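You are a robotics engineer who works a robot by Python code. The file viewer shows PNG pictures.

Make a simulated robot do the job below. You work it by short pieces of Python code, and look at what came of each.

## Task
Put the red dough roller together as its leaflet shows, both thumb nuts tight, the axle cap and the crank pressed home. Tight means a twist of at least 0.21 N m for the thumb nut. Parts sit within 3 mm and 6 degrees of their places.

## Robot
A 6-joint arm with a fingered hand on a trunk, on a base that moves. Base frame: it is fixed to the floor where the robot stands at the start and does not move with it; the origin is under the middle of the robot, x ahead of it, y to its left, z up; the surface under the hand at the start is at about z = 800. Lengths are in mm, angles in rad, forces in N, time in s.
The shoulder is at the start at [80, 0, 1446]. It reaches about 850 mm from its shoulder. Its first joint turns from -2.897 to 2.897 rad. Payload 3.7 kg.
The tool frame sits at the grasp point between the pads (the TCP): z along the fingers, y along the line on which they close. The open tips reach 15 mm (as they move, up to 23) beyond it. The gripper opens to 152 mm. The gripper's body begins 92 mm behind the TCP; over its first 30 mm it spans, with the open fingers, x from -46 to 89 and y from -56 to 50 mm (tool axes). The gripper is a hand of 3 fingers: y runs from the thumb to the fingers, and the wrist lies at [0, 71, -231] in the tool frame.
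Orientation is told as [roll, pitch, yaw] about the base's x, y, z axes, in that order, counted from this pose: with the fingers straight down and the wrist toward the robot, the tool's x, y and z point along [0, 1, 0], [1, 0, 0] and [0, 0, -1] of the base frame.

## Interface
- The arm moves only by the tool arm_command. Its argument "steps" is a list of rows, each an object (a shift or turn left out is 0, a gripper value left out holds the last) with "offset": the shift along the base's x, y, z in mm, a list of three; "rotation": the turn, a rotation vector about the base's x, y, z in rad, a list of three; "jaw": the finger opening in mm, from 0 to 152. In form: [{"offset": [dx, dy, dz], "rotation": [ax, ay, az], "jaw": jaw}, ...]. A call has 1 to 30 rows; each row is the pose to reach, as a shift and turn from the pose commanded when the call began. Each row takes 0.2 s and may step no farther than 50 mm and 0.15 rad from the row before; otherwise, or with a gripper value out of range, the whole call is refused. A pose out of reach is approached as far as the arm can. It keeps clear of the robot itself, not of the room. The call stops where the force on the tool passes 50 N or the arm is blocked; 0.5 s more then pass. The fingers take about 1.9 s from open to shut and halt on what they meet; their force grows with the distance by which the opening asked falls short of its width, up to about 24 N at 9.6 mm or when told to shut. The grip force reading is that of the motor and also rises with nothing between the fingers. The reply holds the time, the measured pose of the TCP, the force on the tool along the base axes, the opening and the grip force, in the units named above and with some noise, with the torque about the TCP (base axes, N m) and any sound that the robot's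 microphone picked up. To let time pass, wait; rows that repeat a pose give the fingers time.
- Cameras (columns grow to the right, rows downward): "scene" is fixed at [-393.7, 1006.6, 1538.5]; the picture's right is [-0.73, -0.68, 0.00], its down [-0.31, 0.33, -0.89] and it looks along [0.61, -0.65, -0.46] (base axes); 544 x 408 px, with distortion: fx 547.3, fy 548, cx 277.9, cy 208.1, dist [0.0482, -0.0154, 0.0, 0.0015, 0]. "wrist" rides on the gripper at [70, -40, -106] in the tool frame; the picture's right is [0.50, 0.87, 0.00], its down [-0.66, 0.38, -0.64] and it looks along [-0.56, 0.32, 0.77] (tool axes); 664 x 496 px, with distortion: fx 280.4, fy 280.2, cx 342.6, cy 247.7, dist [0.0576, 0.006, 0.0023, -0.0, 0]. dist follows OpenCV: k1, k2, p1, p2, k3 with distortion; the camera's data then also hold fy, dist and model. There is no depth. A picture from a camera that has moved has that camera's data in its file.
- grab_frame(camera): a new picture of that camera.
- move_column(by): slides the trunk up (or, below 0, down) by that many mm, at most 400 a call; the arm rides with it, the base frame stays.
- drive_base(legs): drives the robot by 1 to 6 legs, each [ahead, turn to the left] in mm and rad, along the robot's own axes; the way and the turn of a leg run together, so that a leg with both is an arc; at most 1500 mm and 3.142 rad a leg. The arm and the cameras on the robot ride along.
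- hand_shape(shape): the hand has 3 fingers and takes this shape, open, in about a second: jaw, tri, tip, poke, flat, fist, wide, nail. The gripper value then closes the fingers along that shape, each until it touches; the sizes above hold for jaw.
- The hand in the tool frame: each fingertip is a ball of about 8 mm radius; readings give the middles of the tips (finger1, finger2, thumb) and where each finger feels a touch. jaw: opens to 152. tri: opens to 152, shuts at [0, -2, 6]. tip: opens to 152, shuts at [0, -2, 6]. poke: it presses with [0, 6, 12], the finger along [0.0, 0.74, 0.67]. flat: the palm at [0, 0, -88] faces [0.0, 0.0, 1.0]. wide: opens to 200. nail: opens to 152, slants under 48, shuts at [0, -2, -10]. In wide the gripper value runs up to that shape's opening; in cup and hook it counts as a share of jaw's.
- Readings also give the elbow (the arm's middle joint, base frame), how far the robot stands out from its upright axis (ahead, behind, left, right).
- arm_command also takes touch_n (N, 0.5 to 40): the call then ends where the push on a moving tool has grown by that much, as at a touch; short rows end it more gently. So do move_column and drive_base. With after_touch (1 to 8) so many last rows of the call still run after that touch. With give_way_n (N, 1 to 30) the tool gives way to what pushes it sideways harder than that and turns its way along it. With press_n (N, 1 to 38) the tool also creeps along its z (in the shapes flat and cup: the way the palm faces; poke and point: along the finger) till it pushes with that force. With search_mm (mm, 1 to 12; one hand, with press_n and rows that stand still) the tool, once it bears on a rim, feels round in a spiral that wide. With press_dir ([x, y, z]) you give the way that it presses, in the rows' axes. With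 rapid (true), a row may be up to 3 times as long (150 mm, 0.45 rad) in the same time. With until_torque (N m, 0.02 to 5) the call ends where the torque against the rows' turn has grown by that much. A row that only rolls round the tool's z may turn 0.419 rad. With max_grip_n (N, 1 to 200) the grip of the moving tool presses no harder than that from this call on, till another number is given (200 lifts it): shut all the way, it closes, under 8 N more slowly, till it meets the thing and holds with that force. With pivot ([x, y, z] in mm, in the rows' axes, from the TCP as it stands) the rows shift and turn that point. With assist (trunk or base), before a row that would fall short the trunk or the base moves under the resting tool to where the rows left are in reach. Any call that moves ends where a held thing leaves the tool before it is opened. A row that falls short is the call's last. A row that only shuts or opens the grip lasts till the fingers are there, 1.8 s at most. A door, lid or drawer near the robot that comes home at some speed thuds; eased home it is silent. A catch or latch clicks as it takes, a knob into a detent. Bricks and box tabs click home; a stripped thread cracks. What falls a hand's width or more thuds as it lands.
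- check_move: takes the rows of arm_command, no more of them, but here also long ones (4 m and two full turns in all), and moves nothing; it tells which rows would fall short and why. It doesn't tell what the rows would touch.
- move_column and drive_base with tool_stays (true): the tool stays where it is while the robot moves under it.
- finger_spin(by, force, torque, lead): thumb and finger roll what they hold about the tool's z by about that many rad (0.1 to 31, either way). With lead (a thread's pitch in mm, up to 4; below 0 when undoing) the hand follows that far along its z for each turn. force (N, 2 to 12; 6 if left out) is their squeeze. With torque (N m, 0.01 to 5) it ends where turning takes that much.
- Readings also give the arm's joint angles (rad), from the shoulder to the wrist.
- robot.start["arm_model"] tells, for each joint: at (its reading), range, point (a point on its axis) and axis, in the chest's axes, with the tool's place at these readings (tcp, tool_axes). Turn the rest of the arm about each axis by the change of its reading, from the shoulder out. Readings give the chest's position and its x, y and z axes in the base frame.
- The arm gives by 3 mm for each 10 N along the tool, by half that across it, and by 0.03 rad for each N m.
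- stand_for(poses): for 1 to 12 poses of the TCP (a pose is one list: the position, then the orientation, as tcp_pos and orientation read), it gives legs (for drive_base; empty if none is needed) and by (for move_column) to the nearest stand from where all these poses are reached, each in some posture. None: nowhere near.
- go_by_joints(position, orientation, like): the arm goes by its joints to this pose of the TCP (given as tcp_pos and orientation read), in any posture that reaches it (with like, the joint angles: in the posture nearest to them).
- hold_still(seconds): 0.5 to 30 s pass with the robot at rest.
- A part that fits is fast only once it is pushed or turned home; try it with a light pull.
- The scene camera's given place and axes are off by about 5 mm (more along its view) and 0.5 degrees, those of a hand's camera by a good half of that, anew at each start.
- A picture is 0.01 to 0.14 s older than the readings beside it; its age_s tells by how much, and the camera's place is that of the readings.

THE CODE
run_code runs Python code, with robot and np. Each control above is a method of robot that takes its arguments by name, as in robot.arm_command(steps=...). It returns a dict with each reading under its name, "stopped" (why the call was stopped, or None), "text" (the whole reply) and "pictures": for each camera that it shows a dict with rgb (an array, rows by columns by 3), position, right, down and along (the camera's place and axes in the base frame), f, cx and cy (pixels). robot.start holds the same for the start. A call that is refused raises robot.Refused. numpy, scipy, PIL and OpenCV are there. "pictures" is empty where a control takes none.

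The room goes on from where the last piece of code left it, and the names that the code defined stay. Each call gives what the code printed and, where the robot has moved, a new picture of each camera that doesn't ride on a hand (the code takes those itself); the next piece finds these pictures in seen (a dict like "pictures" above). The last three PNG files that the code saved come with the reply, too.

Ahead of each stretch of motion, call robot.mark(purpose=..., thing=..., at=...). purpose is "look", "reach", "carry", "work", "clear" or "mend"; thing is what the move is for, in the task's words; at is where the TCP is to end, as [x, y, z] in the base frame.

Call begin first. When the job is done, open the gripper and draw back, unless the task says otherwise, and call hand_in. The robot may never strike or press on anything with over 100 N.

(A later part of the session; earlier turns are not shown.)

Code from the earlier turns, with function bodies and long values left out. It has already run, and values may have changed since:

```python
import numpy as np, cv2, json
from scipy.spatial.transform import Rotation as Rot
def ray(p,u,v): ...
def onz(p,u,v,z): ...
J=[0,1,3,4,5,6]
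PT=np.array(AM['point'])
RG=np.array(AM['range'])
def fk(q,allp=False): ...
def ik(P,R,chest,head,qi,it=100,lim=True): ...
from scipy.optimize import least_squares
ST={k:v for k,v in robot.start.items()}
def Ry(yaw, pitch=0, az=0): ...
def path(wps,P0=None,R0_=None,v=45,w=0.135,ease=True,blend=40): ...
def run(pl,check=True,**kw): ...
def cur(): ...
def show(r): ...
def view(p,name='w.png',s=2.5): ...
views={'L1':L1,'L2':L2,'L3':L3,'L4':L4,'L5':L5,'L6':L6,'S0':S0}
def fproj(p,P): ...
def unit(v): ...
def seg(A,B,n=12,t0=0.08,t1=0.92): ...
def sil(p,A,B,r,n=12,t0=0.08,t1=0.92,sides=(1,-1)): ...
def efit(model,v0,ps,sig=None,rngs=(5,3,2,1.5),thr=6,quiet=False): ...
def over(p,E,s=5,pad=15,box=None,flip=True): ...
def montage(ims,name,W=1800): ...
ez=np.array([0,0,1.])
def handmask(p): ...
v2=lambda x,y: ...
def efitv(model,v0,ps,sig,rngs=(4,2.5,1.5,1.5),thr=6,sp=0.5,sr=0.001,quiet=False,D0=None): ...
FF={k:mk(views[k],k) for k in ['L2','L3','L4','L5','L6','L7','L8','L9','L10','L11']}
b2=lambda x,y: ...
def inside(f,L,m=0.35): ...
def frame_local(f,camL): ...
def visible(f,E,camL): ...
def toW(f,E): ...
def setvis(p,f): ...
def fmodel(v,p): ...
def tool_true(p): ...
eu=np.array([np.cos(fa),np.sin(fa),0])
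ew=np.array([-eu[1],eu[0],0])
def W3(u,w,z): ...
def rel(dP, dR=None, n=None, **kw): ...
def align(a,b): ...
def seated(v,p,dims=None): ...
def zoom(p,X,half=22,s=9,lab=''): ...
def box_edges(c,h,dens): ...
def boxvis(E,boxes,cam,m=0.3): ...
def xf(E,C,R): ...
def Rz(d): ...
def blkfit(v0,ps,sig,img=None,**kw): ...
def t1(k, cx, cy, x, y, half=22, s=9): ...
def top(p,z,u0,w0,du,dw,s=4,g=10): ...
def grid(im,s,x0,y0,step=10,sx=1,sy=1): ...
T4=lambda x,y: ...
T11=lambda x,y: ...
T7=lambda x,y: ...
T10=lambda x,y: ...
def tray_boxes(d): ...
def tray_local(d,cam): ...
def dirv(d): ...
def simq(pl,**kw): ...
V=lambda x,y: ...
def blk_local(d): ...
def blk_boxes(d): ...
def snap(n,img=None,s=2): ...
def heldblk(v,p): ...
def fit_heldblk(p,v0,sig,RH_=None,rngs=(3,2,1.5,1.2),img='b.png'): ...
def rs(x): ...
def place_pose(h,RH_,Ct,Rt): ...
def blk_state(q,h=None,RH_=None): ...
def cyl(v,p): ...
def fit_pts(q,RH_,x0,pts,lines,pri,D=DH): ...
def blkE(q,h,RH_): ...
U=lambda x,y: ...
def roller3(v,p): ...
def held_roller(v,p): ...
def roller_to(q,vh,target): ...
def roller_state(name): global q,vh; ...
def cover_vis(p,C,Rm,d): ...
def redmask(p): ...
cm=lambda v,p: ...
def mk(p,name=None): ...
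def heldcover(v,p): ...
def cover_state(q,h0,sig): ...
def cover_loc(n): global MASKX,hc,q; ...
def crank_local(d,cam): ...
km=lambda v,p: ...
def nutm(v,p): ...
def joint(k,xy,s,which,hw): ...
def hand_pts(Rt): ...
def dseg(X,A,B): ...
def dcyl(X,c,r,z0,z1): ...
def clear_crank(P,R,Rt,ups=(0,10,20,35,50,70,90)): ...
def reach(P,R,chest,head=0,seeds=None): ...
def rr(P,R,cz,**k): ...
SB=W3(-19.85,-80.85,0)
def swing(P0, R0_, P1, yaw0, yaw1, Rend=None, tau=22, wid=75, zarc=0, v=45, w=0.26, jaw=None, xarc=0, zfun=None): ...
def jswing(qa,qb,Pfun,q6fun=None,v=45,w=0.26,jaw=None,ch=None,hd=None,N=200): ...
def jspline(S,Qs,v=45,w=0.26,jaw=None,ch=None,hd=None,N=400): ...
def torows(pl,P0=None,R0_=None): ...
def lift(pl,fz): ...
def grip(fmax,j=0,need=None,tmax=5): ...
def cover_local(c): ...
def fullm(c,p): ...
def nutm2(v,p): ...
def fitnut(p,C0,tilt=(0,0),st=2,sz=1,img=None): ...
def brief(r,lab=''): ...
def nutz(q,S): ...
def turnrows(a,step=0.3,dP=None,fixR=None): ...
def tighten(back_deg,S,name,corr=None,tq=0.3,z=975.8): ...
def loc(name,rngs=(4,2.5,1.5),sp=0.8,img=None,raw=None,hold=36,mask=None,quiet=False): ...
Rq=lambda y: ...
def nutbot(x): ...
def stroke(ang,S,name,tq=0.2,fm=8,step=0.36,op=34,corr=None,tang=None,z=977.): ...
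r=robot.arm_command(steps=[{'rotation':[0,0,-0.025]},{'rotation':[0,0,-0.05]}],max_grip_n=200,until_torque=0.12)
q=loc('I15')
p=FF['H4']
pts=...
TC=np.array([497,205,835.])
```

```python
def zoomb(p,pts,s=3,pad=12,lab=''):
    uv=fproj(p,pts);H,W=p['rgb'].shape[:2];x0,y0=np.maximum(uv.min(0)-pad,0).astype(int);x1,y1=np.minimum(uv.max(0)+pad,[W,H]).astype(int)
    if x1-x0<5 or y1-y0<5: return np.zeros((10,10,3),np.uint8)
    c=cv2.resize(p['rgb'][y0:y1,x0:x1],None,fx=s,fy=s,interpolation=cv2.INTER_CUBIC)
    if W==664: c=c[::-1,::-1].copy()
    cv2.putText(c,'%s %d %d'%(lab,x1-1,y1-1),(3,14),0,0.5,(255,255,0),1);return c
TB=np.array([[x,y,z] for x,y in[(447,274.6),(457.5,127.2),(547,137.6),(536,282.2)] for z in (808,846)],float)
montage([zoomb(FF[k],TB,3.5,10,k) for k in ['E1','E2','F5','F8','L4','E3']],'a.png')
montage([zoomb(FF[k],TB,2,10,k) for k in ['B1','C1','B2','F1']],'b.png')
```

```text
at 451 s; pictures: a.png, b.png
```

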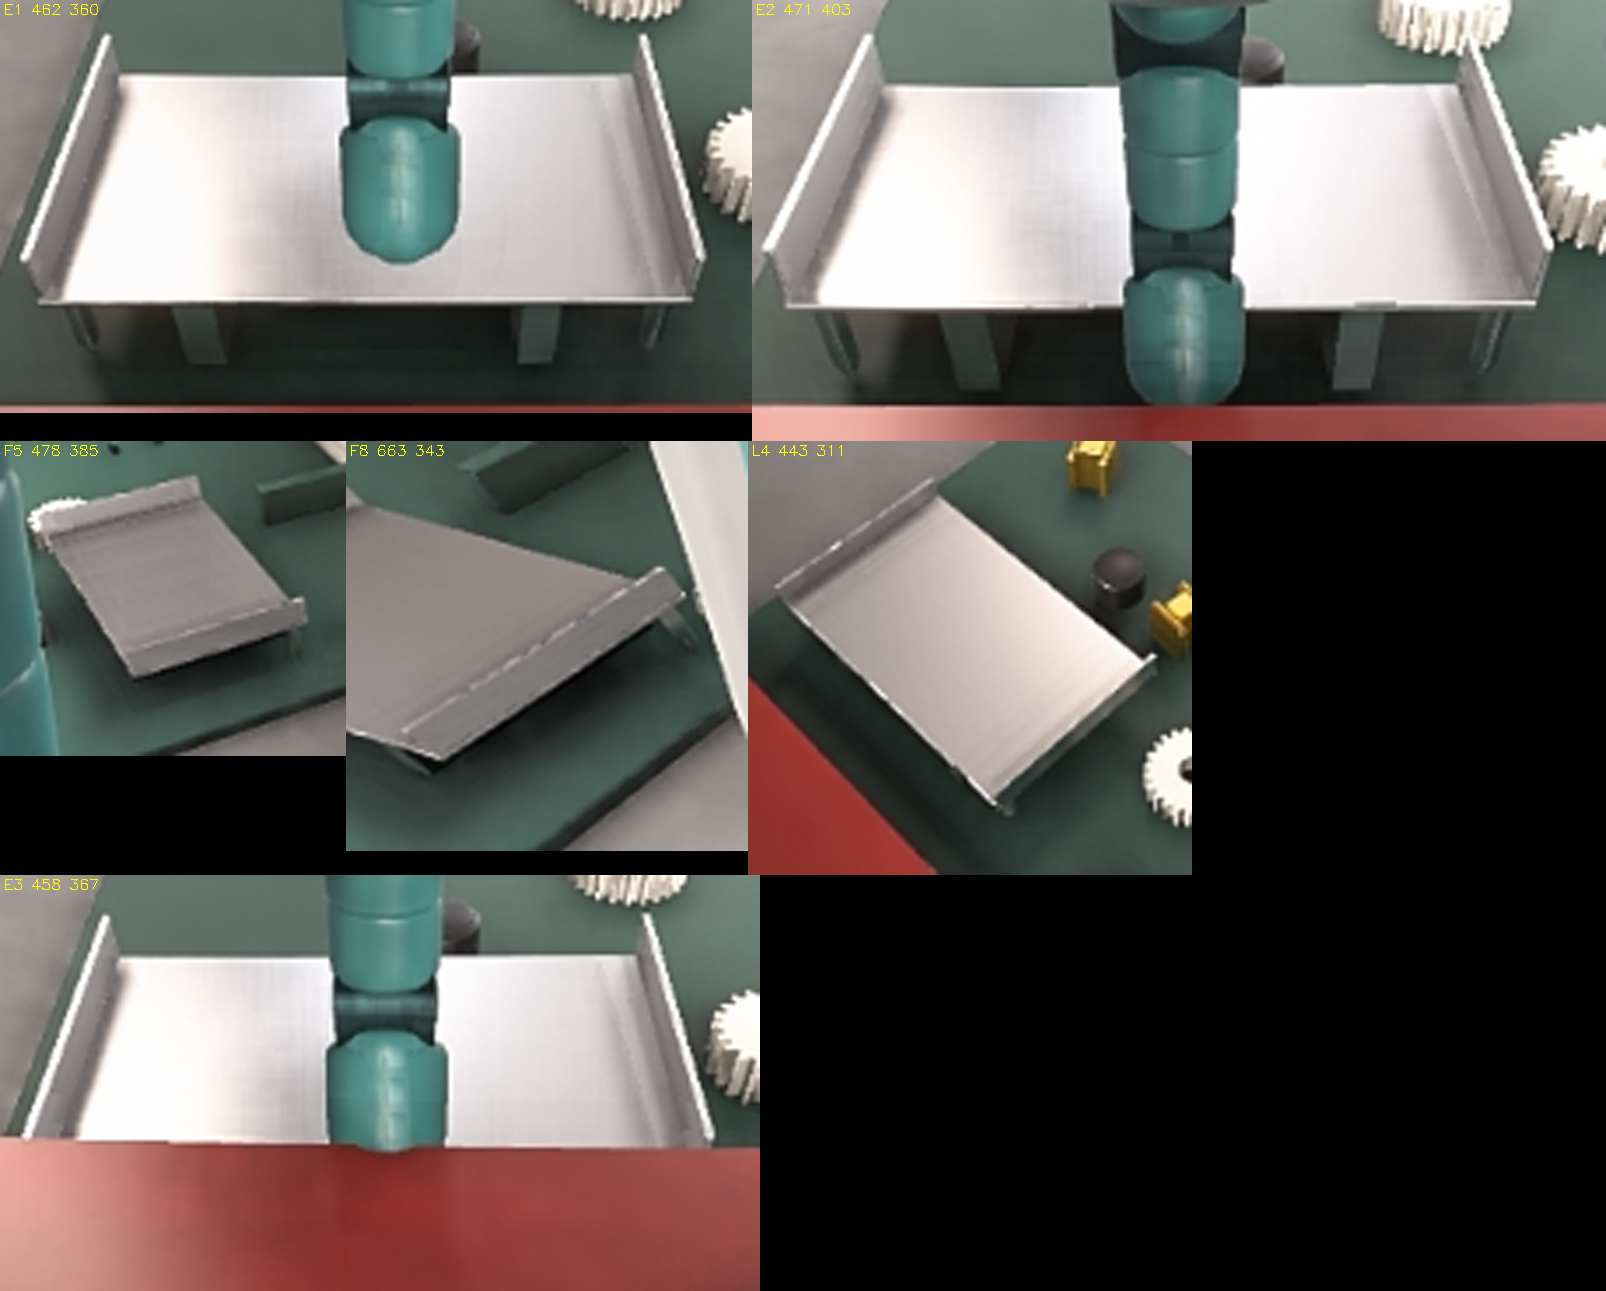

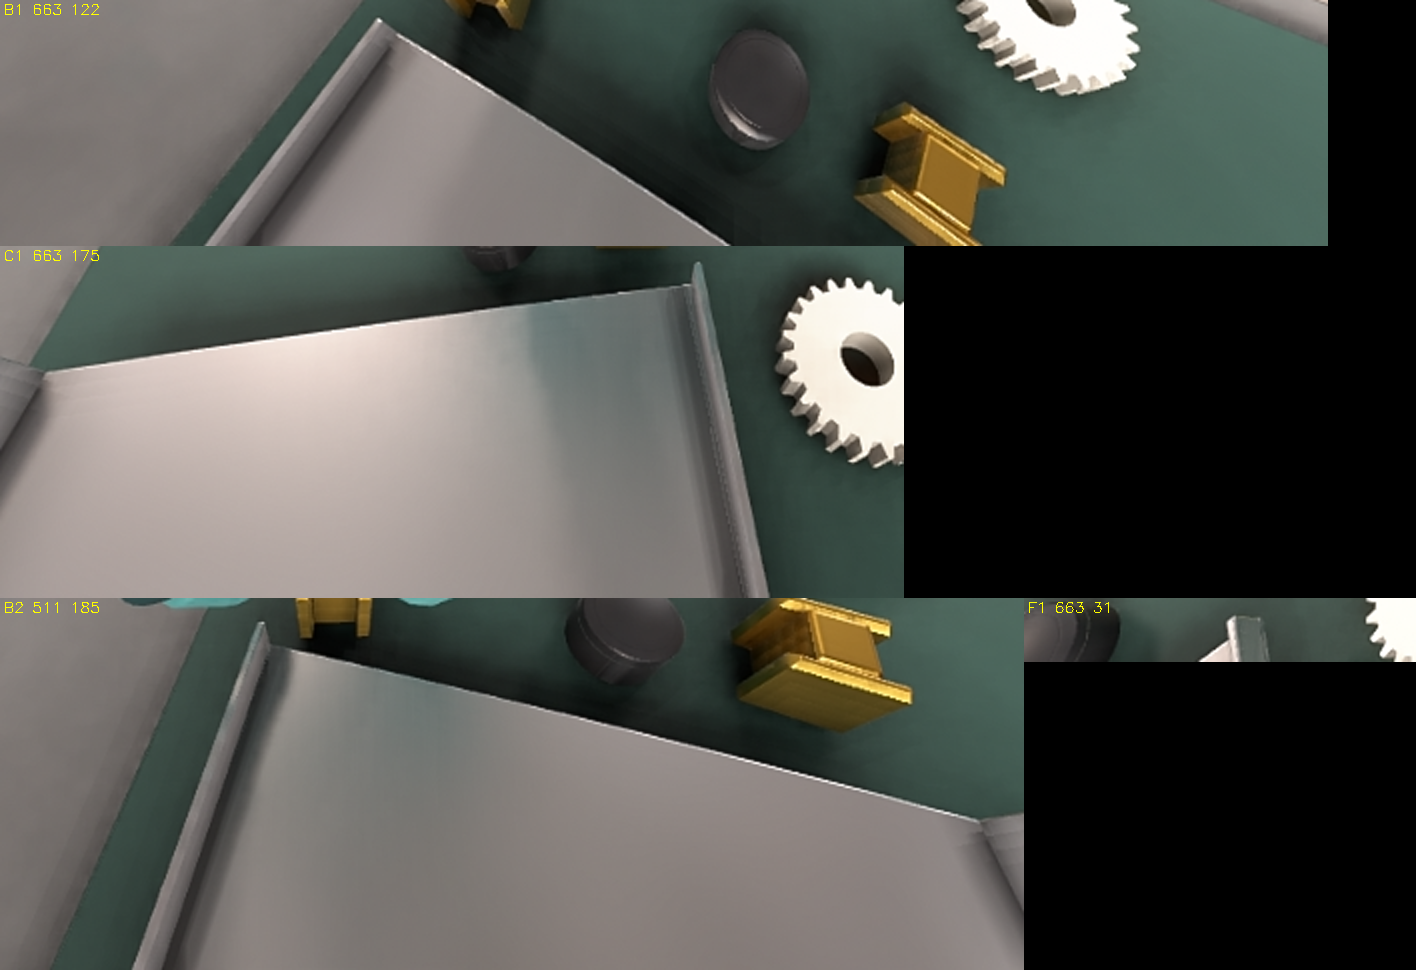

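```python
def tray_E(d,camL):
    a,b,t,h,tw,pu,pw,pl,pr=d;E=[];K=[]
    for s in(1,-1):
        bb=b-tw
        E+=[seg((s*a,-bb,0),(s*a,bb,0),16),seg((s*a,-bb,-t),(s*a,bb,-t),16),seg((-a,s*b,-t),(a,s*b,-t),10),seg((-a,s*b,h),(a,s*b,h),10),seg((-a,s*bb,h),(a,s*bb,h),10)]
        for s2 in(1,-1): E+=[seg((s2*a,s*b,-t),(s2*a,s*b,h),3,.25,.75),seg((s2*a,s*bb,0),(s2*a,s*bb,h),3,.25,.75)]
        E.append(sil({'position':camL},(pu,s*pw,-t),(pu,s*pw,-t-pl),pr,6,0.2,0.8))
    return np.vstack(E)
def tray_vis(d,camL,sil_only=True):
    E=tray_E(d,camL);B=tray_boxes(d);vis=boxvis(E,B,camL,m=.1)
    if sil_only:
        # keep edges that bound the tray's outline or are far from a twin edge
        dv=E[:,:3]-camL;dv/=np.linalg.norm(dv,axis=1)[:,None];n=np.cross(dv,E[:,3:]);n/=np.linalg.norm(n,axis=1)[:,None]
        def hit(X):
            t=np.arange(-14,14,.3);L=X[:,None,:]+t[None,:,None]*dv[:,None,:];o=np.zeros(len(X),bool)
            for c,hh,*_ in B: o|=(np.abs(L-np.array(c))<np.array(hh)).all(2).any(1)
            return o
        vis&=~(hit(E[:,:3]+.35*n)&hit(E[:,:3]-.35*n))
    return vis
def traym(v,p):
    R=Rz(v[3]);return xf(tray_E(v[4:],R.T@(p['position']-v[:3]))[p['tv']],v[:3],R)
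vt=np.array([496.9,205.4,835,4.4,45,73.3,2,11,2,38,68.7,22,3.])
for it in range(2):
    ps=[]
    for k in ['E1','E2','E3','F5','F8','L4','B1','B2','C1','L2']:
        p=dict(FF[k]);p['mask']=handmask(p) if k not in('E1','E2','E3') else cv2.dilate(handmask(p),np.ones((3,3),np.uint8));p['tv']=tray_vis(vt[4:],Rz(vt[3]).T@(p['position']-vt[:3]));ps.append(p)
    vt,pp=efitv(traym,vt,ps,[2,2,2,1,1,1,.7,1,.5,3,2,.5,.5],rngs=(3,2,1.5,1.5) if it==0 else (1.5,1.5),sp=.8)
montage([over(q,traym(vt,q),s=3.5) for q in pp[:2]+pp[3:6]],'a.png')
```

```text
fit [496.78 204.42 832.59   4.55  44.95  73.44   1.38  12.15   1.5   37.28  70.53  22.     1.59] 
  sd [0.28 0.28 0.38 0.03 0.08 0.13 0.14 0.17 0.11 0.19 0.15 0.5  0.05] n 494 med px 0.14 inl 0.90 
  views [[0.8, 0.2, -0.2], [3.0, 0.5, 0.9], [0.4, -0.1, 0.8], [-1.4, 1.6, 0.5], [-1.6, 0.9, 0.0], [0.0, -0.1, -0.4], [0.4, -0.1, 0.1], [-0.0, -0.8, 0.2], [-0.2, -0.5, -1.8], [-1.3, -1.5, 0.3]]
fit [496.66 203.99 832.18   4.53  45.16  73.68   0.88  12.35   1.2   34.3   72.52  22.     0.76] 
  sd [0.28 0.28 0.37 0.03 0.08 0.13 0.13 0.18 0.12 0.22 0.16 0.5  0.05] n 533 med px 0.14 inl 0.87 
  views [[1.1, -0.1, 0.2], [1.8, 0.6, 0.2], [1.0, -0.4, 1.0], [-1.5, 1.4, 0.4], [-1.4, 0.5, -0.4], [0.1, -0.5, -0.2], [0.1, -0.5, 0.3], [-0.2, 0.4, 0.3], [-0.0, -0.1, -0.8], [-0.9, -1.2, -0.9]]
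at 451 s; pictures: a.png
```

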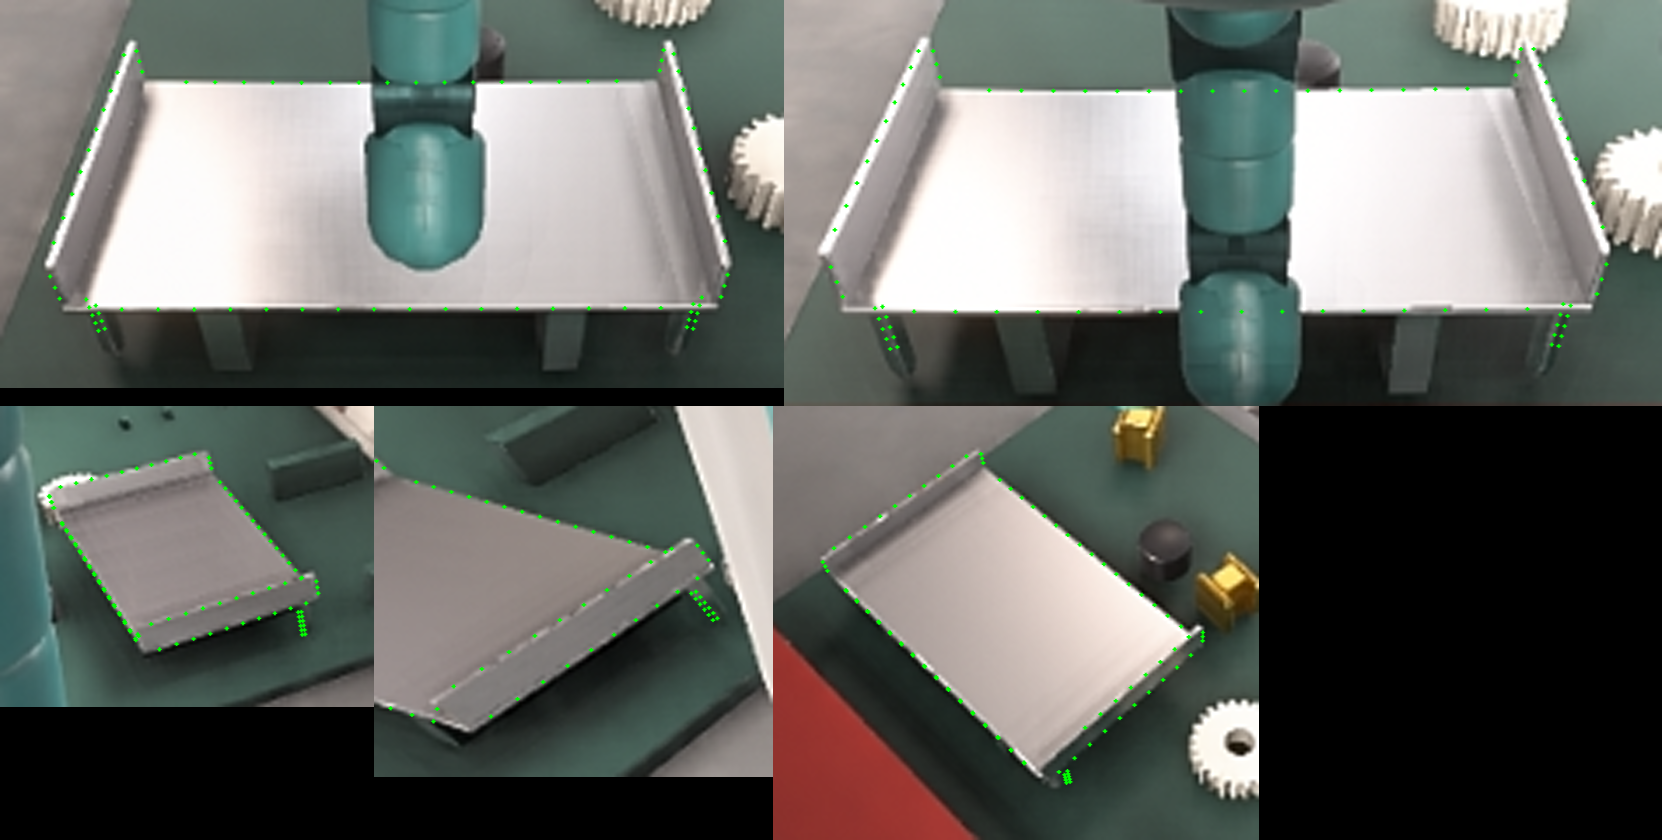

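```python
TV={k:q for k,q in zip(['E1','E2','E3','F5','F8','L4','B1','B2','C1','L2'],pp)}
def zc(p,X,half=20,s=11,lab='',g=.6,hi=170):
    c=zoom(p,X,half,s,'').astype(float);c=(np.clip((c-20)/(hi-20),0,1)**g*255).astype(np.uint8);uv=fproj(p,X)[0];cv2.putText(c,lab,(120,14),0,.5,(255,255,0),1);return c
Rtr=Rz(vt[3]);pin=lambda s,z=-12:vt[:3]+Rtr@[39,s*68.7,z]
montage([zc(TV[k],pin(s),lab=k+str(s)) for k,s in [('E1',-1),('E1',1),('E2',-1),('E2',1),('F8',-1),('F5',-1),('L4',1)]]+[zc(FF['S3'],pin(1),lab='S')],'a.png',W=1810)
```

```text
at 451 s; pictures: a.png
```

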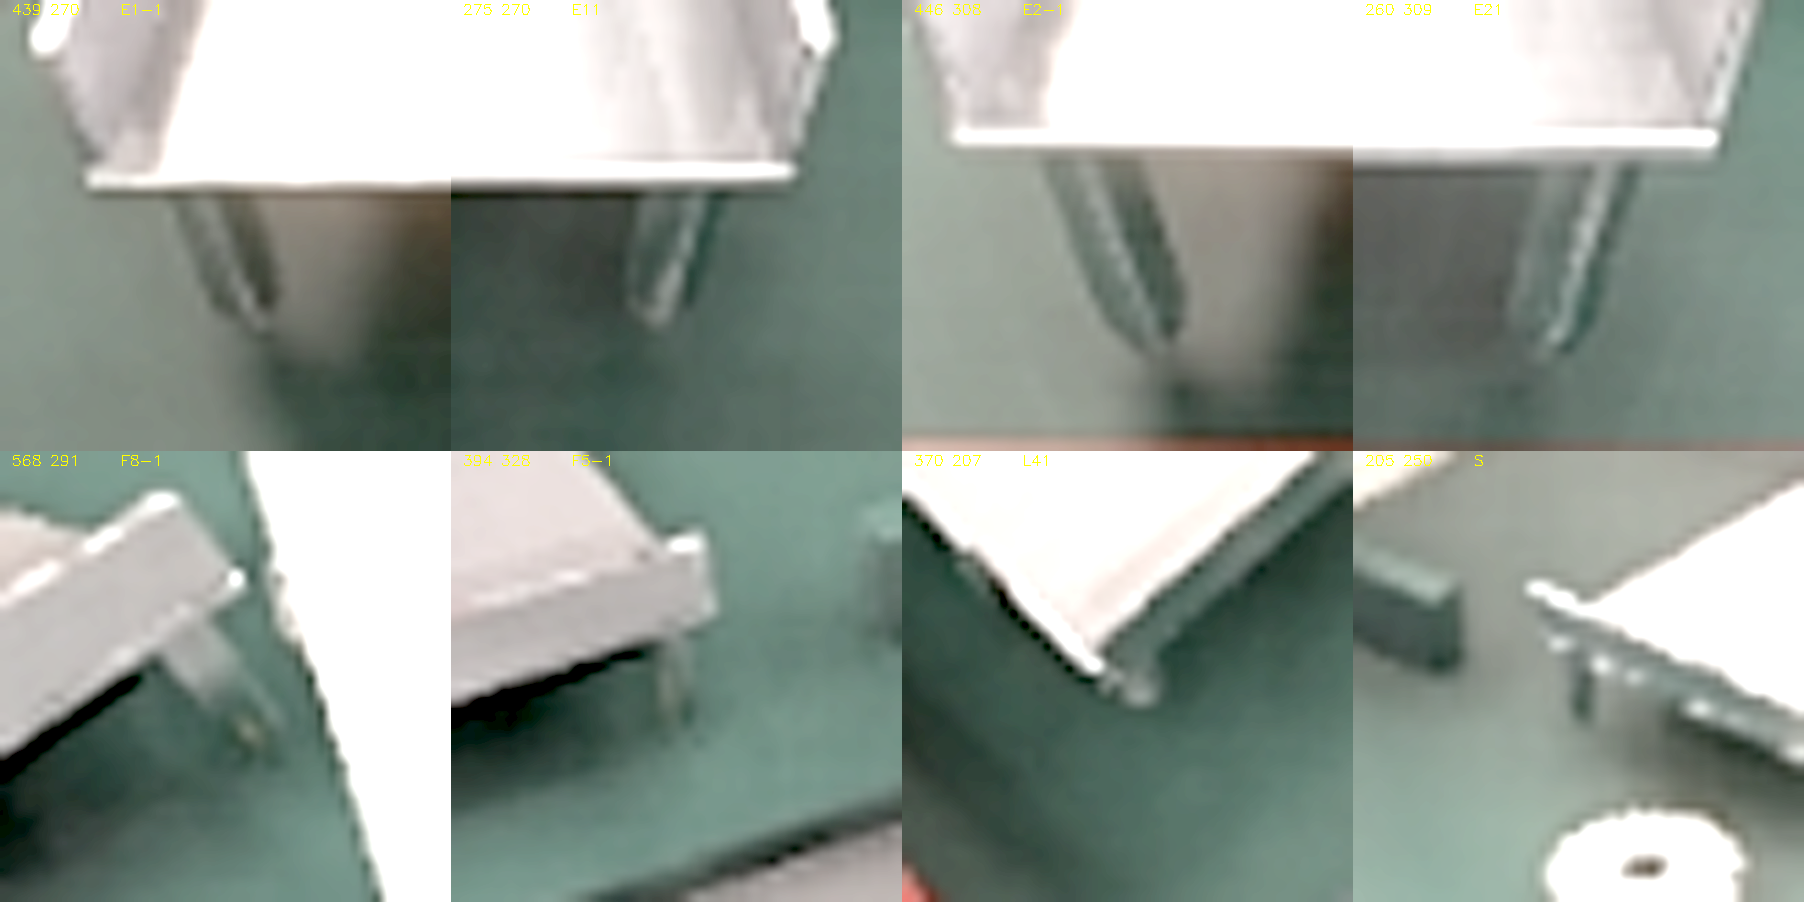

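```python
vt0=vt.copy();vt0[9:]=[39,68.7,22,3]
def tray_vis2(d,camL):
    v=tray_vis(d,camL);n=len(v)//2;v[n-12:n]=False;v[-12:]=False;return v
ps=[]
for k in ['E1','E2','E3','F5','F8','L4','B1','B2','C1','L2']:
    p=dict(FF[k]);p['mask']=cv2.dilate(handmask(p),np.ones((3,3),np.uint8));p['tv']=tray_vis2(vt0[4:],Rz(vt0[3]).T@(p['position']-vt0[:3]));ps.append(p)
vt0[6]=1.6;vt0[8]=1.8;vt0[2]=832.8
vt,pp=efitv(traym,vt0,ps,[2,2,2,1,1,1,.2,1,.2,.01,.01,.01,.01],rngs=(3,2,1.5,1.5),sp=.8)
TV={k:q for k,q in zip(['E1','E2','E3','F5','F8','L4','B1','B2','C1','L2'],pp)};Rtr=Rz(vt[3])
OB=[('E1',-1,(439,270),0,0,[(172,200),(210,300),(258,200),(280,290)],(258,335)),('E1',1,(275,270),451,0,[(640,200),(627,295),(722,200),(692,300)],(652,330)),
('E2',-1,(446,305),902,0,[(1043,160),(1100,300),(1138,160),(1187,290)],(1160,355)),('E2',1,(260,309),1353,0,[(1543,165),(1507,310),(1640,170),(1597,315)],(1548,358)),
('F8',-1,(568,291),0,451,[(160,660),(230,740),(208,617),(280,715)],(272,755)),('F5',-1,(394,328),451,451,[(650,650),(660,720),(688,640),(697,715)],None)]
def rs(x):
    r=[]
    for k,s,c,ox,oy,pts,tip in OB:
        q=TV[k];A=vt[:3]+Rtr@[x[0],s*x[1]+x[4],0]
        for xy in pts:
            _,u,v=t1(k,*c,xy[0]-ox,xy[1]-oy,20,11);d=ray(q,u,v);n=unit(np.cross(d,ez));r.append(abs((q['position']-A)@n)-x[2])
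        if tip:
            _,u,v=t1(k,*c,tip[0]-ox,tip[1]-oy,20,11);h=unit((q['position']-A)*[1,1,0]);r+=list((fproj(q,A-ez*x[3]+1.5*h)[0]-[u,v])*.3)
    return np.array(r)
s=least_squares(rs,[39,68.7,3,22,0]);print(s.x,np.round(s.fun,1))
```

```text
fit [496.63 203.81 832.16   4.54  45.09  73.69   1.08  12.62   1.34  39.    68.7   22.     3.  ] 
  sd [0.28 0.28 0.36 0.03 0.07 0.12 0.11 0.14 0.09 0.01 0.01 0.01 0.01] n 487 med px 0.13 inl 0.95 
  views [[1.4, -0.4, 0.5], [1.4, 0.7, -0.4], [1.3, -0.5, 1.3], [-1.5, 1.1, 0.2], [-1.7, 0.6, -0.3], [0.1, -0.8, -0.3], [-0.0, 0.8, -0.4], [0.2, 0.4, 1.1], [-0.1, -0.3, -1.0], [-1.2, -1.6, -0.6]]
[37.2  69.66  2.92 24.26 -0.5 ] [-0.6 -0.5  0.6 -0.2 -0.   0.   0.3 -0.4 -0.3 -0.5  0.   0.   0.4  0.2 -0.5 -0.4 -0.   0.7  0.1 -0.1  0.2  0.2  0.4 -0.2  0.4 -0.   0.4 -0.  -0.4 -0.4  0.
  0.4  0.4 -0.1]
at 451 s; pictures: none, as the robot has not moved
```

```python
vt[9:]=[37.8,68.65,23,3]
TG=vt[:3]+Rtr@[-42,0,6]
for cz in (1397,1420,1440,1470):
    print(cz,'mat',rr(TG,Ry(4.5),cz),'| +50',rr(TG+[0,0,50],Ry(4.5),cz))
    print('   frame',[rr(W3(u,0,z),Ry(4.1),cz) for u,z in((-113,902),(-113,932),(-140,935))])
for cz in (1397,1470):
    print(cz,'mat',rr(TG,Ry(-115.5),cz),'frame',[rr(W3(u,0,z),Ry(-115.9),cz) for u,z in((-113,902),(-113,932),(-140,935))])
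```

```text
1397 mat None | +50 None
   frame [None, None, None]
1420 mat (np.float64(0.14), [-0.43, 0.75, 0.47, 0.24, -1.87, 0.35]) | +50 None
   frame [None, None, None]
1440 mat None | +50 None
   frame [None, None, None]
1470 mat None | +50 (np.float64(0.14), [-0.43, 0.75, 0.47, 0.24, -1.87, 0.35])
   frame [(np.float64(0.04), [0.75, 0.49, 1.02, -0.54, -1.97, -0.92]), None, None]
1397 mat (np.float64(0.67), [-0.38, 0.21, 1.48, 0.49, -1.19, 2.33]) frame [None, None, None]
1470 mat (np.float64(0.85), [-0.38, 0.25, 1.15, 0.58, -0.93, 2.16]) frame [(np.float64(0.11), [1.03, 0.44, 1.09, 0.61, -1.9, 1.09]), (np.float64(0.01), [1.03, 0.43, 1.22, 0.63, -2.0, 1.16]), None]
at 451 s; pictures: none, as the robot has not moved
```

```python
def RI(psi,yawoff=0,pit=0):
    # hand pointing along +ew; psi = direction of the tool's y, counterclockwise from +eu as seen along the fingers
    y=np.cos(np.radians(psi))*eu+np.sin(np.radians(psi))*ez;z=ew;return Rz(yawoff)@np.c_[np.cross(y,z),y,z]
W0=PT[6].copy()
def aik(P,R,chest,head):
    # quick ik by several seeds, returns best margin posture
    Z=Rz(np.degrees(head));Wr=Z.T@(P+R@[0,71,-231]-chest)-[80,0,0];D=np.linalg.norm(Wr)
    if D>640: return None
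    az=np.arctan2(Wr[1],Wr[0]);best=None
    for q5,q7 in((0,0),(1.2,0),(-1.2,0),(1.2,2.2),(-1.2,-2.2),(1.2,-2.2),(-1.2,2.2),(0,2.5),(0,-2.5)):
        q,ep,er=ik(P,R,chest,head,[-az,.7,0,1.0,q5,-1.4,q7],it=30)
        if ep<.3 and er<.003:
            mg=min((q[J]-RG[J,0]).min()if q[3]>.3 else 0,(RG[J,1]-q[J]).min())
            if best is None or mg>best[0]: best=(mg,q)
    return best
def bestz(poses,bx,by,hd,zs=(1150,1220,1290,1360,1420,1470)):
    out=[]
    for cz in zs:
        m=9
        for P,R in poses:
            b=aik(P,R,np.array([bx,by,cz]),np.radians(hd));m=min(m,-1 if b is None else b[0])
            if m<0: break
        out.append(m)
    return ' '.join('  . ' if m<0 else '%4.2f'%m for m in out)
G1=np.array([460.6,314.5,823]);G2=np.array([353.4,278.5,823]);CP=np.array([417.3,215.7,824])
import time
for by,hd in((-200,0),(-240,0),(-280,0),(-240,-15),(-280,15)):
    bx=-0.073*by;t0=time.time();print('base',bx,by,hd)
    print(' tray pick ',bestz([(TG,Ry(124.5)),(TG+[0,0,40],Ry(124.5))],bx,by,hd))
    print(' tray place',bestz([(W3(-113,0,902),Ry(124.1)),(W3(-140,0,932),Ry(124.1))],bx,by,hd))
    for psi in (150,180,210):
        print(' gear in',psi,bestz([(W3(0,-104,885),RI(psi)),(W3(0,-160,885),RI(psi))],bx,by,hd))
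    print(' g1 pick   ',bestz([(G1,Ry(-105))],bx,by,hd),'|',bestz([(G1,Ry(215))],bx,by,hd))
print(time.time()-t0)
```

```text
base 14.6 -200 0
 tray pick    .    .  0.12   .    .    . 
 tray place   .    .    .  0.08 0.26 0.43
 gear in 150   .    .    .    .    .    . 
 gear in 180   .    .    .    .    .    . 
 gear in 210   .    .    .    .    .    . 
 g1 pick    0.26 0.32   .    .    .    .  | 0.24 0.30   .    .    .    . 
base 17.52 -240 0
 tray pick    .    .    .    .    .    . 
 tray place   .    .    .  0.05 0.24 0.41
 gear in 150 0.00   .    .    .    .    . 
 gear in 180   .    .    .    .    .    . 
 gear in 210   .    .    .    .    .    . 
 g1 pick    0.28   .    .    .    .    .  | 0.35   .    .    .    .    . 
base 20.439999999999998 -280 0
 tray pick    .    .    .    .    .    . 
 tray place   .    .    .  0.05 0.23 0.40
 gear in 150 0.06 0.00   .    .    .    . 
 gear in 180   .    .    .    .    .    . 
 gear in 210 0.01   .    .    .    .    . 
 g1 pick      .    .    .    .    .    .  |   .    .    .    .    .    . 
base 17.52 -240 -15
 tray pick    .    .    .    .    .    . 
 tray place   .    .    .  0.06 0.24 0.41
 gear in 150 0.07   .    .    .    .    . 
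 gear in 180   .    .    .    .    .    . 
 gear in 210   .    .    .    .    .    . 
 g1 pick      .    .    .    .    .    .  |   .    .    .    .    .    . 
base 20.439999999999998 -280 15
 tray pick    .    .    .    .    .    . 
 tray place   .    .    .  0.05 0.23 0.41
 gear in 150 0.06   .    .    .    .    . 
 gear in 180   .    .    .    .    .    . 
 gear in 210   .    .    .    .    .    . 
 g1 pick      .    .    .    .    .    .  |   .    .    .    .    .    . 
2.2137975692749023
at 451 s; pictures: none, as the robot has not moved
```

```python
def bz(poses,bx,by,hd,zs):
    best=(-1,0,None)
    for cz in zs:
        m=9
        for P,R in poses:
            b=aik(P,R,np.array([bx,by,cz]),np.radians(hd));m=min(m,-1 if b is None else b[0])
            if m<0: break
        if m>best[0]: best=(m,cz,b[1][J].round(2))
    return best
psis=list(range(0,360,30));print('      ',' '.join('%9d'%p for p in psis))
for by in (-250,-300,-350,-400,-450,-550,-650,-750):
    bx=-0.073*by
    print(by,'  ',' '.join(('%4.2f/%4d'%b[:2] if b[0]>=0 else '    .    ') for b in [bz([(W3(0,-104,885),RI(psi)),(W3(0,-160,885),RI(psi))],bx,by,0,(900,1000,1100,1200,1300,1400)) for psi in psis]))
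```

```text
0        30        60        90       120       150       180       210       240       270       300       330
-250        .         .         .         .         .     0.01/1100 0.16/ 900 0.08/ 900 0.02/1000     .         .         .    
-300        .         .         .         .         .     0.12/1200 0.23/ 900 0.21/ 900 0.16/1000 0.20/ 900     .         .    
-350        .         .         .         .     0.19/1300 0.13/1200 0.30/ 900 0.30/ 900 0.14/1000 0.28/ 900 0.07/ 900     .    
-400        .         .         .         .     0.19/1300 0.17/1200 0.36/ 900 0.39/ 900 0.22/1100 0.32/ 900 0.13/ 900     .    
-450        .         .         .         .     0.20/1300 0.23/1200 0.39/ 900 0.44/ 900 0.33/1100 0.38/ 900 0.18/ 900 0.00/ 900
-550        .         .         .     0.41/1400 0.39/1400 0.41/1200 0.46/1100 0.41/1300 0.45/1100 0.49/1000 0.33/ 900 0.18/ 900
-650    0.04/ 900     .     0.32/1400 0.52/1400 0.59/1400 0.61/1200 0.56/1400 0.69/1300 0.58/1200 0.58/1000 0.51/ 900 0.32/ 900
-750    0.14/ 900     .     0.48/1400 0.72/1400 0.80/1300 0.61/1200 0.52/1400 0.54/1300 0.69/1100 0.63/1100 0.57/ 900 0.43/ 900
at 451 s; pictures: none, as the robot has not moved
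```

```python
def equiv(P,R,bx,by,hd,cz):
    # the same arm posture as seen from where the base stands now
    ch=np.array(ST['chest position']);h0=np.degrees(ST['robot x, y, heading'][2]);Z=Rz(h0-hd)
    return Z@(np.array(P)-[bx,by,cz])+ch,Z@R
def testq(qt,n=14):
    qa=np.array(ST['joint angles']);ch=np.array(ST['chest position']);Z=Rz(np.degrees(ST['robot x, y, heading'][2]));pl=[]
    for s in np.linspace(0,1,n+1)[1:]:
        p,r=fk(qa+(qt-qa)*s);pl.append((Z@p+ch,Z@r,None))
    return robot.check_move(steps=torows(pl))['text'].split('\n')[0]
b=aik(W3(-113,0,902),Ry(124.1),np.array([13,-180,1440.]),np.radians(94.2));print(b)
for q1 in (1.8,2.0,2.2,2.4,2.6):
    qt=b[1].copy();qt[0]=q1;print(q1,testq(qt))
b=aik(W3(0,-104,885),RI(180),np.array([50,-680,1380.]),np.radians(94.2));print(b)
for q1 in (1.8,2.0,2.2,2.4):
    qt=b[1].copy();qt[0]=q1;print(q1,testq(qt,24))
```

```text
(np.float64(0.3742902613501138), array([ 2.13,  0.09,  0.  ,  1.72, -0.33, -1.2 , -2.63]))
1.8 every row is in reach
2.0 every row is in reach
2.2 every row is in reach
2.4 would fall short: row 13, 14 (row 13: the arm would meet the robot's body; short by 15.0 mm and 0.017 rad; no clear posture reaches the last pose from here; it does with the base -100.0 mm ahead and 0.0 to the left; it does with the tool turned by [0.14, 0.227, 0.0] rad about the base axes; with assist the robot looks for a place from which the rows are in reach)
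2.6 would fall short: row 12, 13, 14 (row 12: the arm would meet the robot's body; short by 38.0 mm and 0.017 rad; no clear posture reaches the last pose from here; it does with the base -300.0 mm ahead and 0.0 to the left; with assist the robot looks for a place from which the rows are in reach)
None
Traceback (most recent call last):
  File "code141", line 16, in <module>
    qt=b[1].copy();qt[0]=q1;print(q1,testq(qt,24))
       ~^^^
TypeError: 'NoneType' object is not subscriptable
at 451 s; pictures: scene
```

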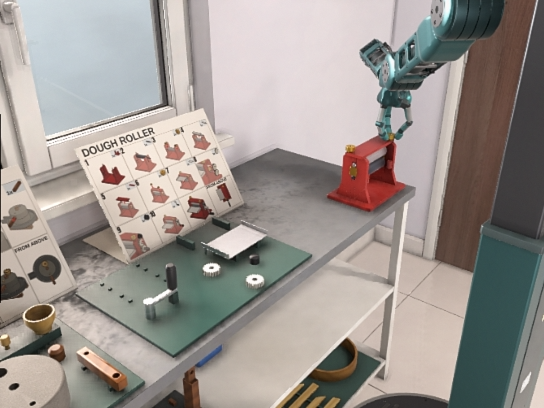

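```python
HD=94.2
def mg(poses,by,cz,hd=HD,q1max=2.25):
    m=9;bx=-0.0734*by
    for P,R in poses:
        b=aik(P,R,np.array([bx,by,cz*1.]),np.radians(hd))
        if b is None: return -1
        m=min(m,b[0],q1max+.1-abs(b[1][0]),b[1][3]-.2)
    return m
f=lambda m:'  . ' if m<0 else '%4.2f'%m
psis=[90,120,150,180,210,240,270,300]
for cz in (1150,1220,1290,1360):
    print('cz',cz,psis)
    for by in (-450,-500,-550,-600,-650,-700):
        print('  ',by,' '.join(f(mg([(W3(0,-100,885),RI(psi)),(W3(0,-165,885),RI(psi)),(W3(0,-165,924),RI(psi))],by,cz)) for psi in psis))
yaws=[-150,-120,-90,-60,-30,90,120,150,180,210]
for cz in (1220,1290,1360):
    print('pick g1',cz,yaws)
    for by in (-100,-170,-240,-300):
        print('  ',by,' '.join(f(mg([(G1,Ry(y)),(G1+[0,0,50],Ry(y))],by,cz)) for y in yaws))
```

```text
cz 1150 [90, 120, 150, 180, 210, 240, 270, 300]
   -450   .    .  0.00   .  0.00   .    .    . 
   -500   .    .  0.08 0.02 0.08 0.08   .    . 
   -550   .  0.02 0.16 0.10 0.06 0.19   .    . 
   -600   .  0.06 0.26 0.16 0.03 0.29   .    . 
   -650   .  0.12 0.37 0.20 0.02 0.39 0.11   . 
   -700   .  0.18 0.49 0.24 0.02 0.51 0.22   . 
cz 1220 [90, 120, 150, 180, 210, 240, 270, 300]
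   -450   .  0.03 0.00   .    .    .    .    . 
   -500   .  0.11 0.08   .  0.08   .    .    . 
   -550   .  0.13 0.16   .  0.16   .    .    . 
   -600   .  0.18 0.26   .  0.26 0.16   .    . 
   -650   .  0.24 0.37   .  0.28 0.29   .    . 
   -700 0.01 0.31 0.49   .  0.29 0.41   .    . 
cz 1290 [90, 120, 150, 180, 210, 240, 270, 300]
   -450   .    .    .    .    .    .    .    . 
   -500   .  0.11   .    .    .    .    .    . 
   -550 0.07 0.19 0.07 0.03   .    .    .    . 
   -600 0.07 0.29 0.18   .    .    .    .    . 
   -650 0.10 0.37 0.27   .  0.37   .    .    . 
   -700 0.16 0.45 0.34   .  0.49   .    .    . 
cz 1360 [90, 120, 150, 180, 210, 240, 270, 300]
   -450   .    .    .    .    .    .    .    . 
   -500   .    .    .    .    .    .    .    . 
   -550   .    .    .    .    .    .    .    . 
   -600   .  0.00   .    .    .    .    .    . 
   -650   .  0.39   .    .    .    .    .    . 
   -700 0.36 0.51   .  0.24   .    .    .    . 
pick g1 1220 [-150, -120, -90, -60, -30, 90, 120, 150, 180, 210]
   -100   .  0.26 0.39 0.20   .    .  0.14 0.31 0.47   . 
   -170 0.08 0.20 0.55   .    .    .    .    .  0.60 0.08
   -240   .    .    .    .    .    .    .    .    .    . 
   -300   .    .    .    .    .    .    .    .    .    . 
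pick g1 1290 [-150, -120, -90, -60, -30, 90, 120, 150, 180, 210]
   -100   .  0.33 0.56   .    .    .    .  0.48 0.55   . 
   -170 0.12 0.26   .    .    .    .    .    .  0.18 0.12
   -240   .    .    .    .    .    .    .    .    .    . 
   -300   .    .    .    .    .    .    .    .    .    . 
pick g1 1360 [-150, -120, -90, -60, -30, 90, 120, 150, 180, 210]
   -100 0.00 0.41   .    .    .    .    .    .  0.40 0.00
   -170   .    .    .    .    .    .    .    .    .    . 
   -240   .    .    .    .    .    .    .    .    .    . 
   -300   .    .    .    .    .    .    .    .    .    .
at 451 s; pictures: none, as the robot has not moved
```

```python
for by in (-140,-160,-180,-200):
    print(by,'pick',[f(mg([(TG,Ry(124.5)),(TG+[0,0,15],Ry(124.5))],by,cz)) for cz in (1280,1300,1320,1340,1360)],'place',[f(mg([(W3(-113,0,902),Ry(124.1)),(W3(-113,0,932),Ry(124.1)),(W3(-150,0,935),Ry(124.1))],by,cz)) for cz in (1380,1400,1420,1440)])
pa=[(FF['H4'],xy) for xy in [(80,680),(160,610),(270,581),(360,600),(418,690),(410,780),(345,880),(260,960)]]+[(FF['F5'],xy) for xy in [(80,808),(150,745),(240,700),(320,692)]]
def rs(x): return [np.hypot((P:=onz(p,*v2(*xy),x[0]))[0]-x[1],P[1])-x[2] for p,xy in pa]
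s=least_squares(rs,[250,0,280]);print(s.x,s.fun.round())
```

```text
-140 pick ['0.21', '0.26', '0.32', '0.38', '0.43'] place ['0.05', '0.05', '0.05', '0.05']
-160 pick ['0.22', '0.28', '0.34', '0.41', '0.17'] place ['0.10', '0.10', '0.10', '0.10']
-180 pick ['0.25', '0.31', '0.38', '0.00', '  . '] place ['0.16', '0.16', '0.16', '0.16']
-200 pick ['0.28', '0.31', '  . ', '  . ', '  . '] place ['0.21', '0.21', '0.21', '0.21']
[262.21  19.69 255.08] [-8.  8. -3. -5.  1.  7. -3. -2. -2.  7.  5. -5.]
at 451 s; pictures: none, as the robot has not moved
```

```python
P0,R0_=cur()
robot.mark(purpose='clear',thing='second thumb nut',at=(P0+[0,0,36]).round().tolist())
pl=[(P0,R0_,38)]+path([(P0+[0,0,14],Ry(23)),(P0+[0,0,38],Ry(30))],v=20)
o=simq(pl);r=run(pl)
if r is not None and not r['stopped']:
    robot.mark(purpose='reach',thing='tray',at=TG.round().tolist())
    r=robot.drive_base(legs=[[0,1.646],[-175,0]]);show(r);print(r['robot x, y, heading'],r['stands out'])
    snap('J0','w.png',2)
```

```text
max err 2.0 qmin [ 0.69  0.87  0.76 -0.73 -2.01 -1.49] qmax [ 0.7   0.91  0.99 -0.66 -1.98 -1.21] elbow zmin [ 298. -184. 1203.]
t 453.4 stop None Pcam [ 438.64 -385.02 1013.55] Ocam [ 0.09 -0.08 29.82] P [438.1, -385.5, 1013.0] F [0.0, 0.4, 0.1] T [-0.04, 0.01, 0.01] w 37.0 g 0.0 q [ 0.7   0.88  0.97 -0.73 -2.01 -1.48] chest [0.5, -0.6, 1397.3]
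t 459.6 stop None Pcam [ 360.03  302.65 1013.42] Ocam [  0.07  -0.28 125.19] P [358.7, 301.2, 1013.1] F [0.5, -0.3, -0.2] T [-0.02, 0.0, 0.01] w 37.0 g 0.1 q [ 0.7   0.88  0.97 -0.72 -2.01 -1.48] chest [16.2, -172.2, 1397.2]
[13.7, -175.6, 1.668] [562.0, 268.0, 304.0, 436.0]
at 460 s; pictures: scene, w.png
```

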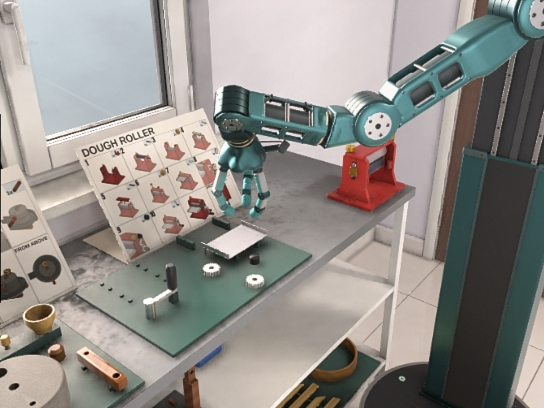

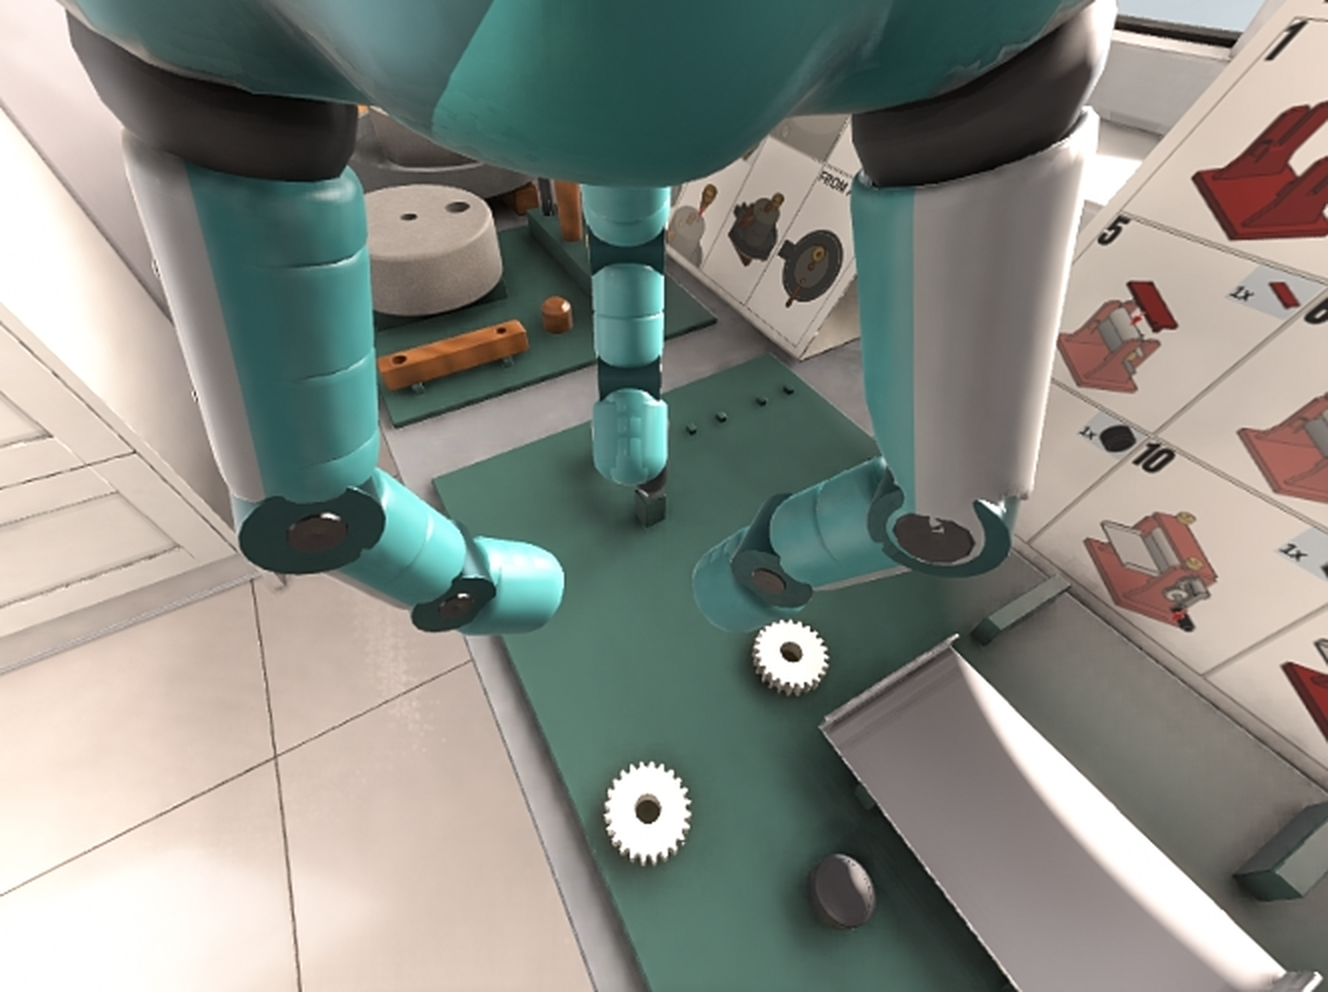

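```python
def fittray(p,v0,sig=(3,3,1,1),rngs=(5,3,2,1.5),img=None,st=None):
    p=dict(p);p['mask']=cv2.dilate(handmask(p),np.ones((3,3),np.uint8));p['tv']=tray_vis2(vt[4:],Rz(v0[3]).T@(p['position']-v0[:3]))
    def m(v,p):
        R=trayR(v);return xf(tray_E(vt[4:],R.T@(p['position']-v[:3]))[p['tv']],v[:3],R)
    v0=np.r_[v0[:4],0,0] if len(v0)!=6 else v0
    v=efit(m,v0,[p],list(sig)+[st or .01]*2,rngs=rngs)
    if img: montage([over(p,m(v,p),s=3)],img)
    return v
def trayR(v): return Rz(v[3])@Rot.from_rotvec(np.radians([v[4],v[5],0])).as_matrix()
tj=fittray(FF['J0'],vt[:4],sig=(4,4,.5,1),img='a.png')
r=robot.hand_shape(shape='wide');show(r);print(r['fingertips'])
TG=tj[:3]+Rz(tj[3])@[-42,0,6]
pl=path([(TG+[0,0,125],Ry(120+tj[3]))]);o=simq(pl)
r=run(pl);snap('J1','w.png',2);print(ST['fingertips'])
```

```text
fit [497.02 204.8  832.11   4.57   0.    -0.  ] 
  sd [0.19 0.1  0.31 0.09 0.01 0.01] n 46 med px 0.13 inl 0.93
t 460.4 stop None Pcam [ 360.01  302.52 1013.39] Ocam [  0.08  -0.27 125.2 ] P [358.6, 301.5, 1012.9] F [-0.6, 0.2, -0.9] T [0.01, -0.02, -0.03] w 161.0 g 0.2 q [ 0.7   0.88  0.97 -0.73 -2.01 -1.48] chest [16.3, -172.0, 1397.2]
[[93.0, 53.9, -8.1], [-93.7, 53.9, -7.7], [-0.2, -100.5, -5.3]]
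max err 0.0 qmin [ 0.73  0.82  0.9  -0.72 -1.97 -1.58] qmax [ 0.95  0.87  0.97 -0.71 -1.75 -1.5 ] elbow zmin [ 210.   93. 1190.]
t 462.4 stop None Pcam [453.88 199.64 961.34] Ocam [ -0.06  -0.1  124.75] P [454.6, 199.7, 962.4] F [-0.5, -0.3, 0.4] T [0.0, -0.01, -0.05] w 198.8 g 0.0 q [ 0.95  0.8   0.94 -0.71 -1.76 -1.59] chest [16.1, -171.8, 1397.2]
[[95.2, 54.6, -9.5], [-94.9, 55.3, -8.9], [0.3, -109.0, -10.9]]
at 462 s; pictures: scene, a.png, w.png
```

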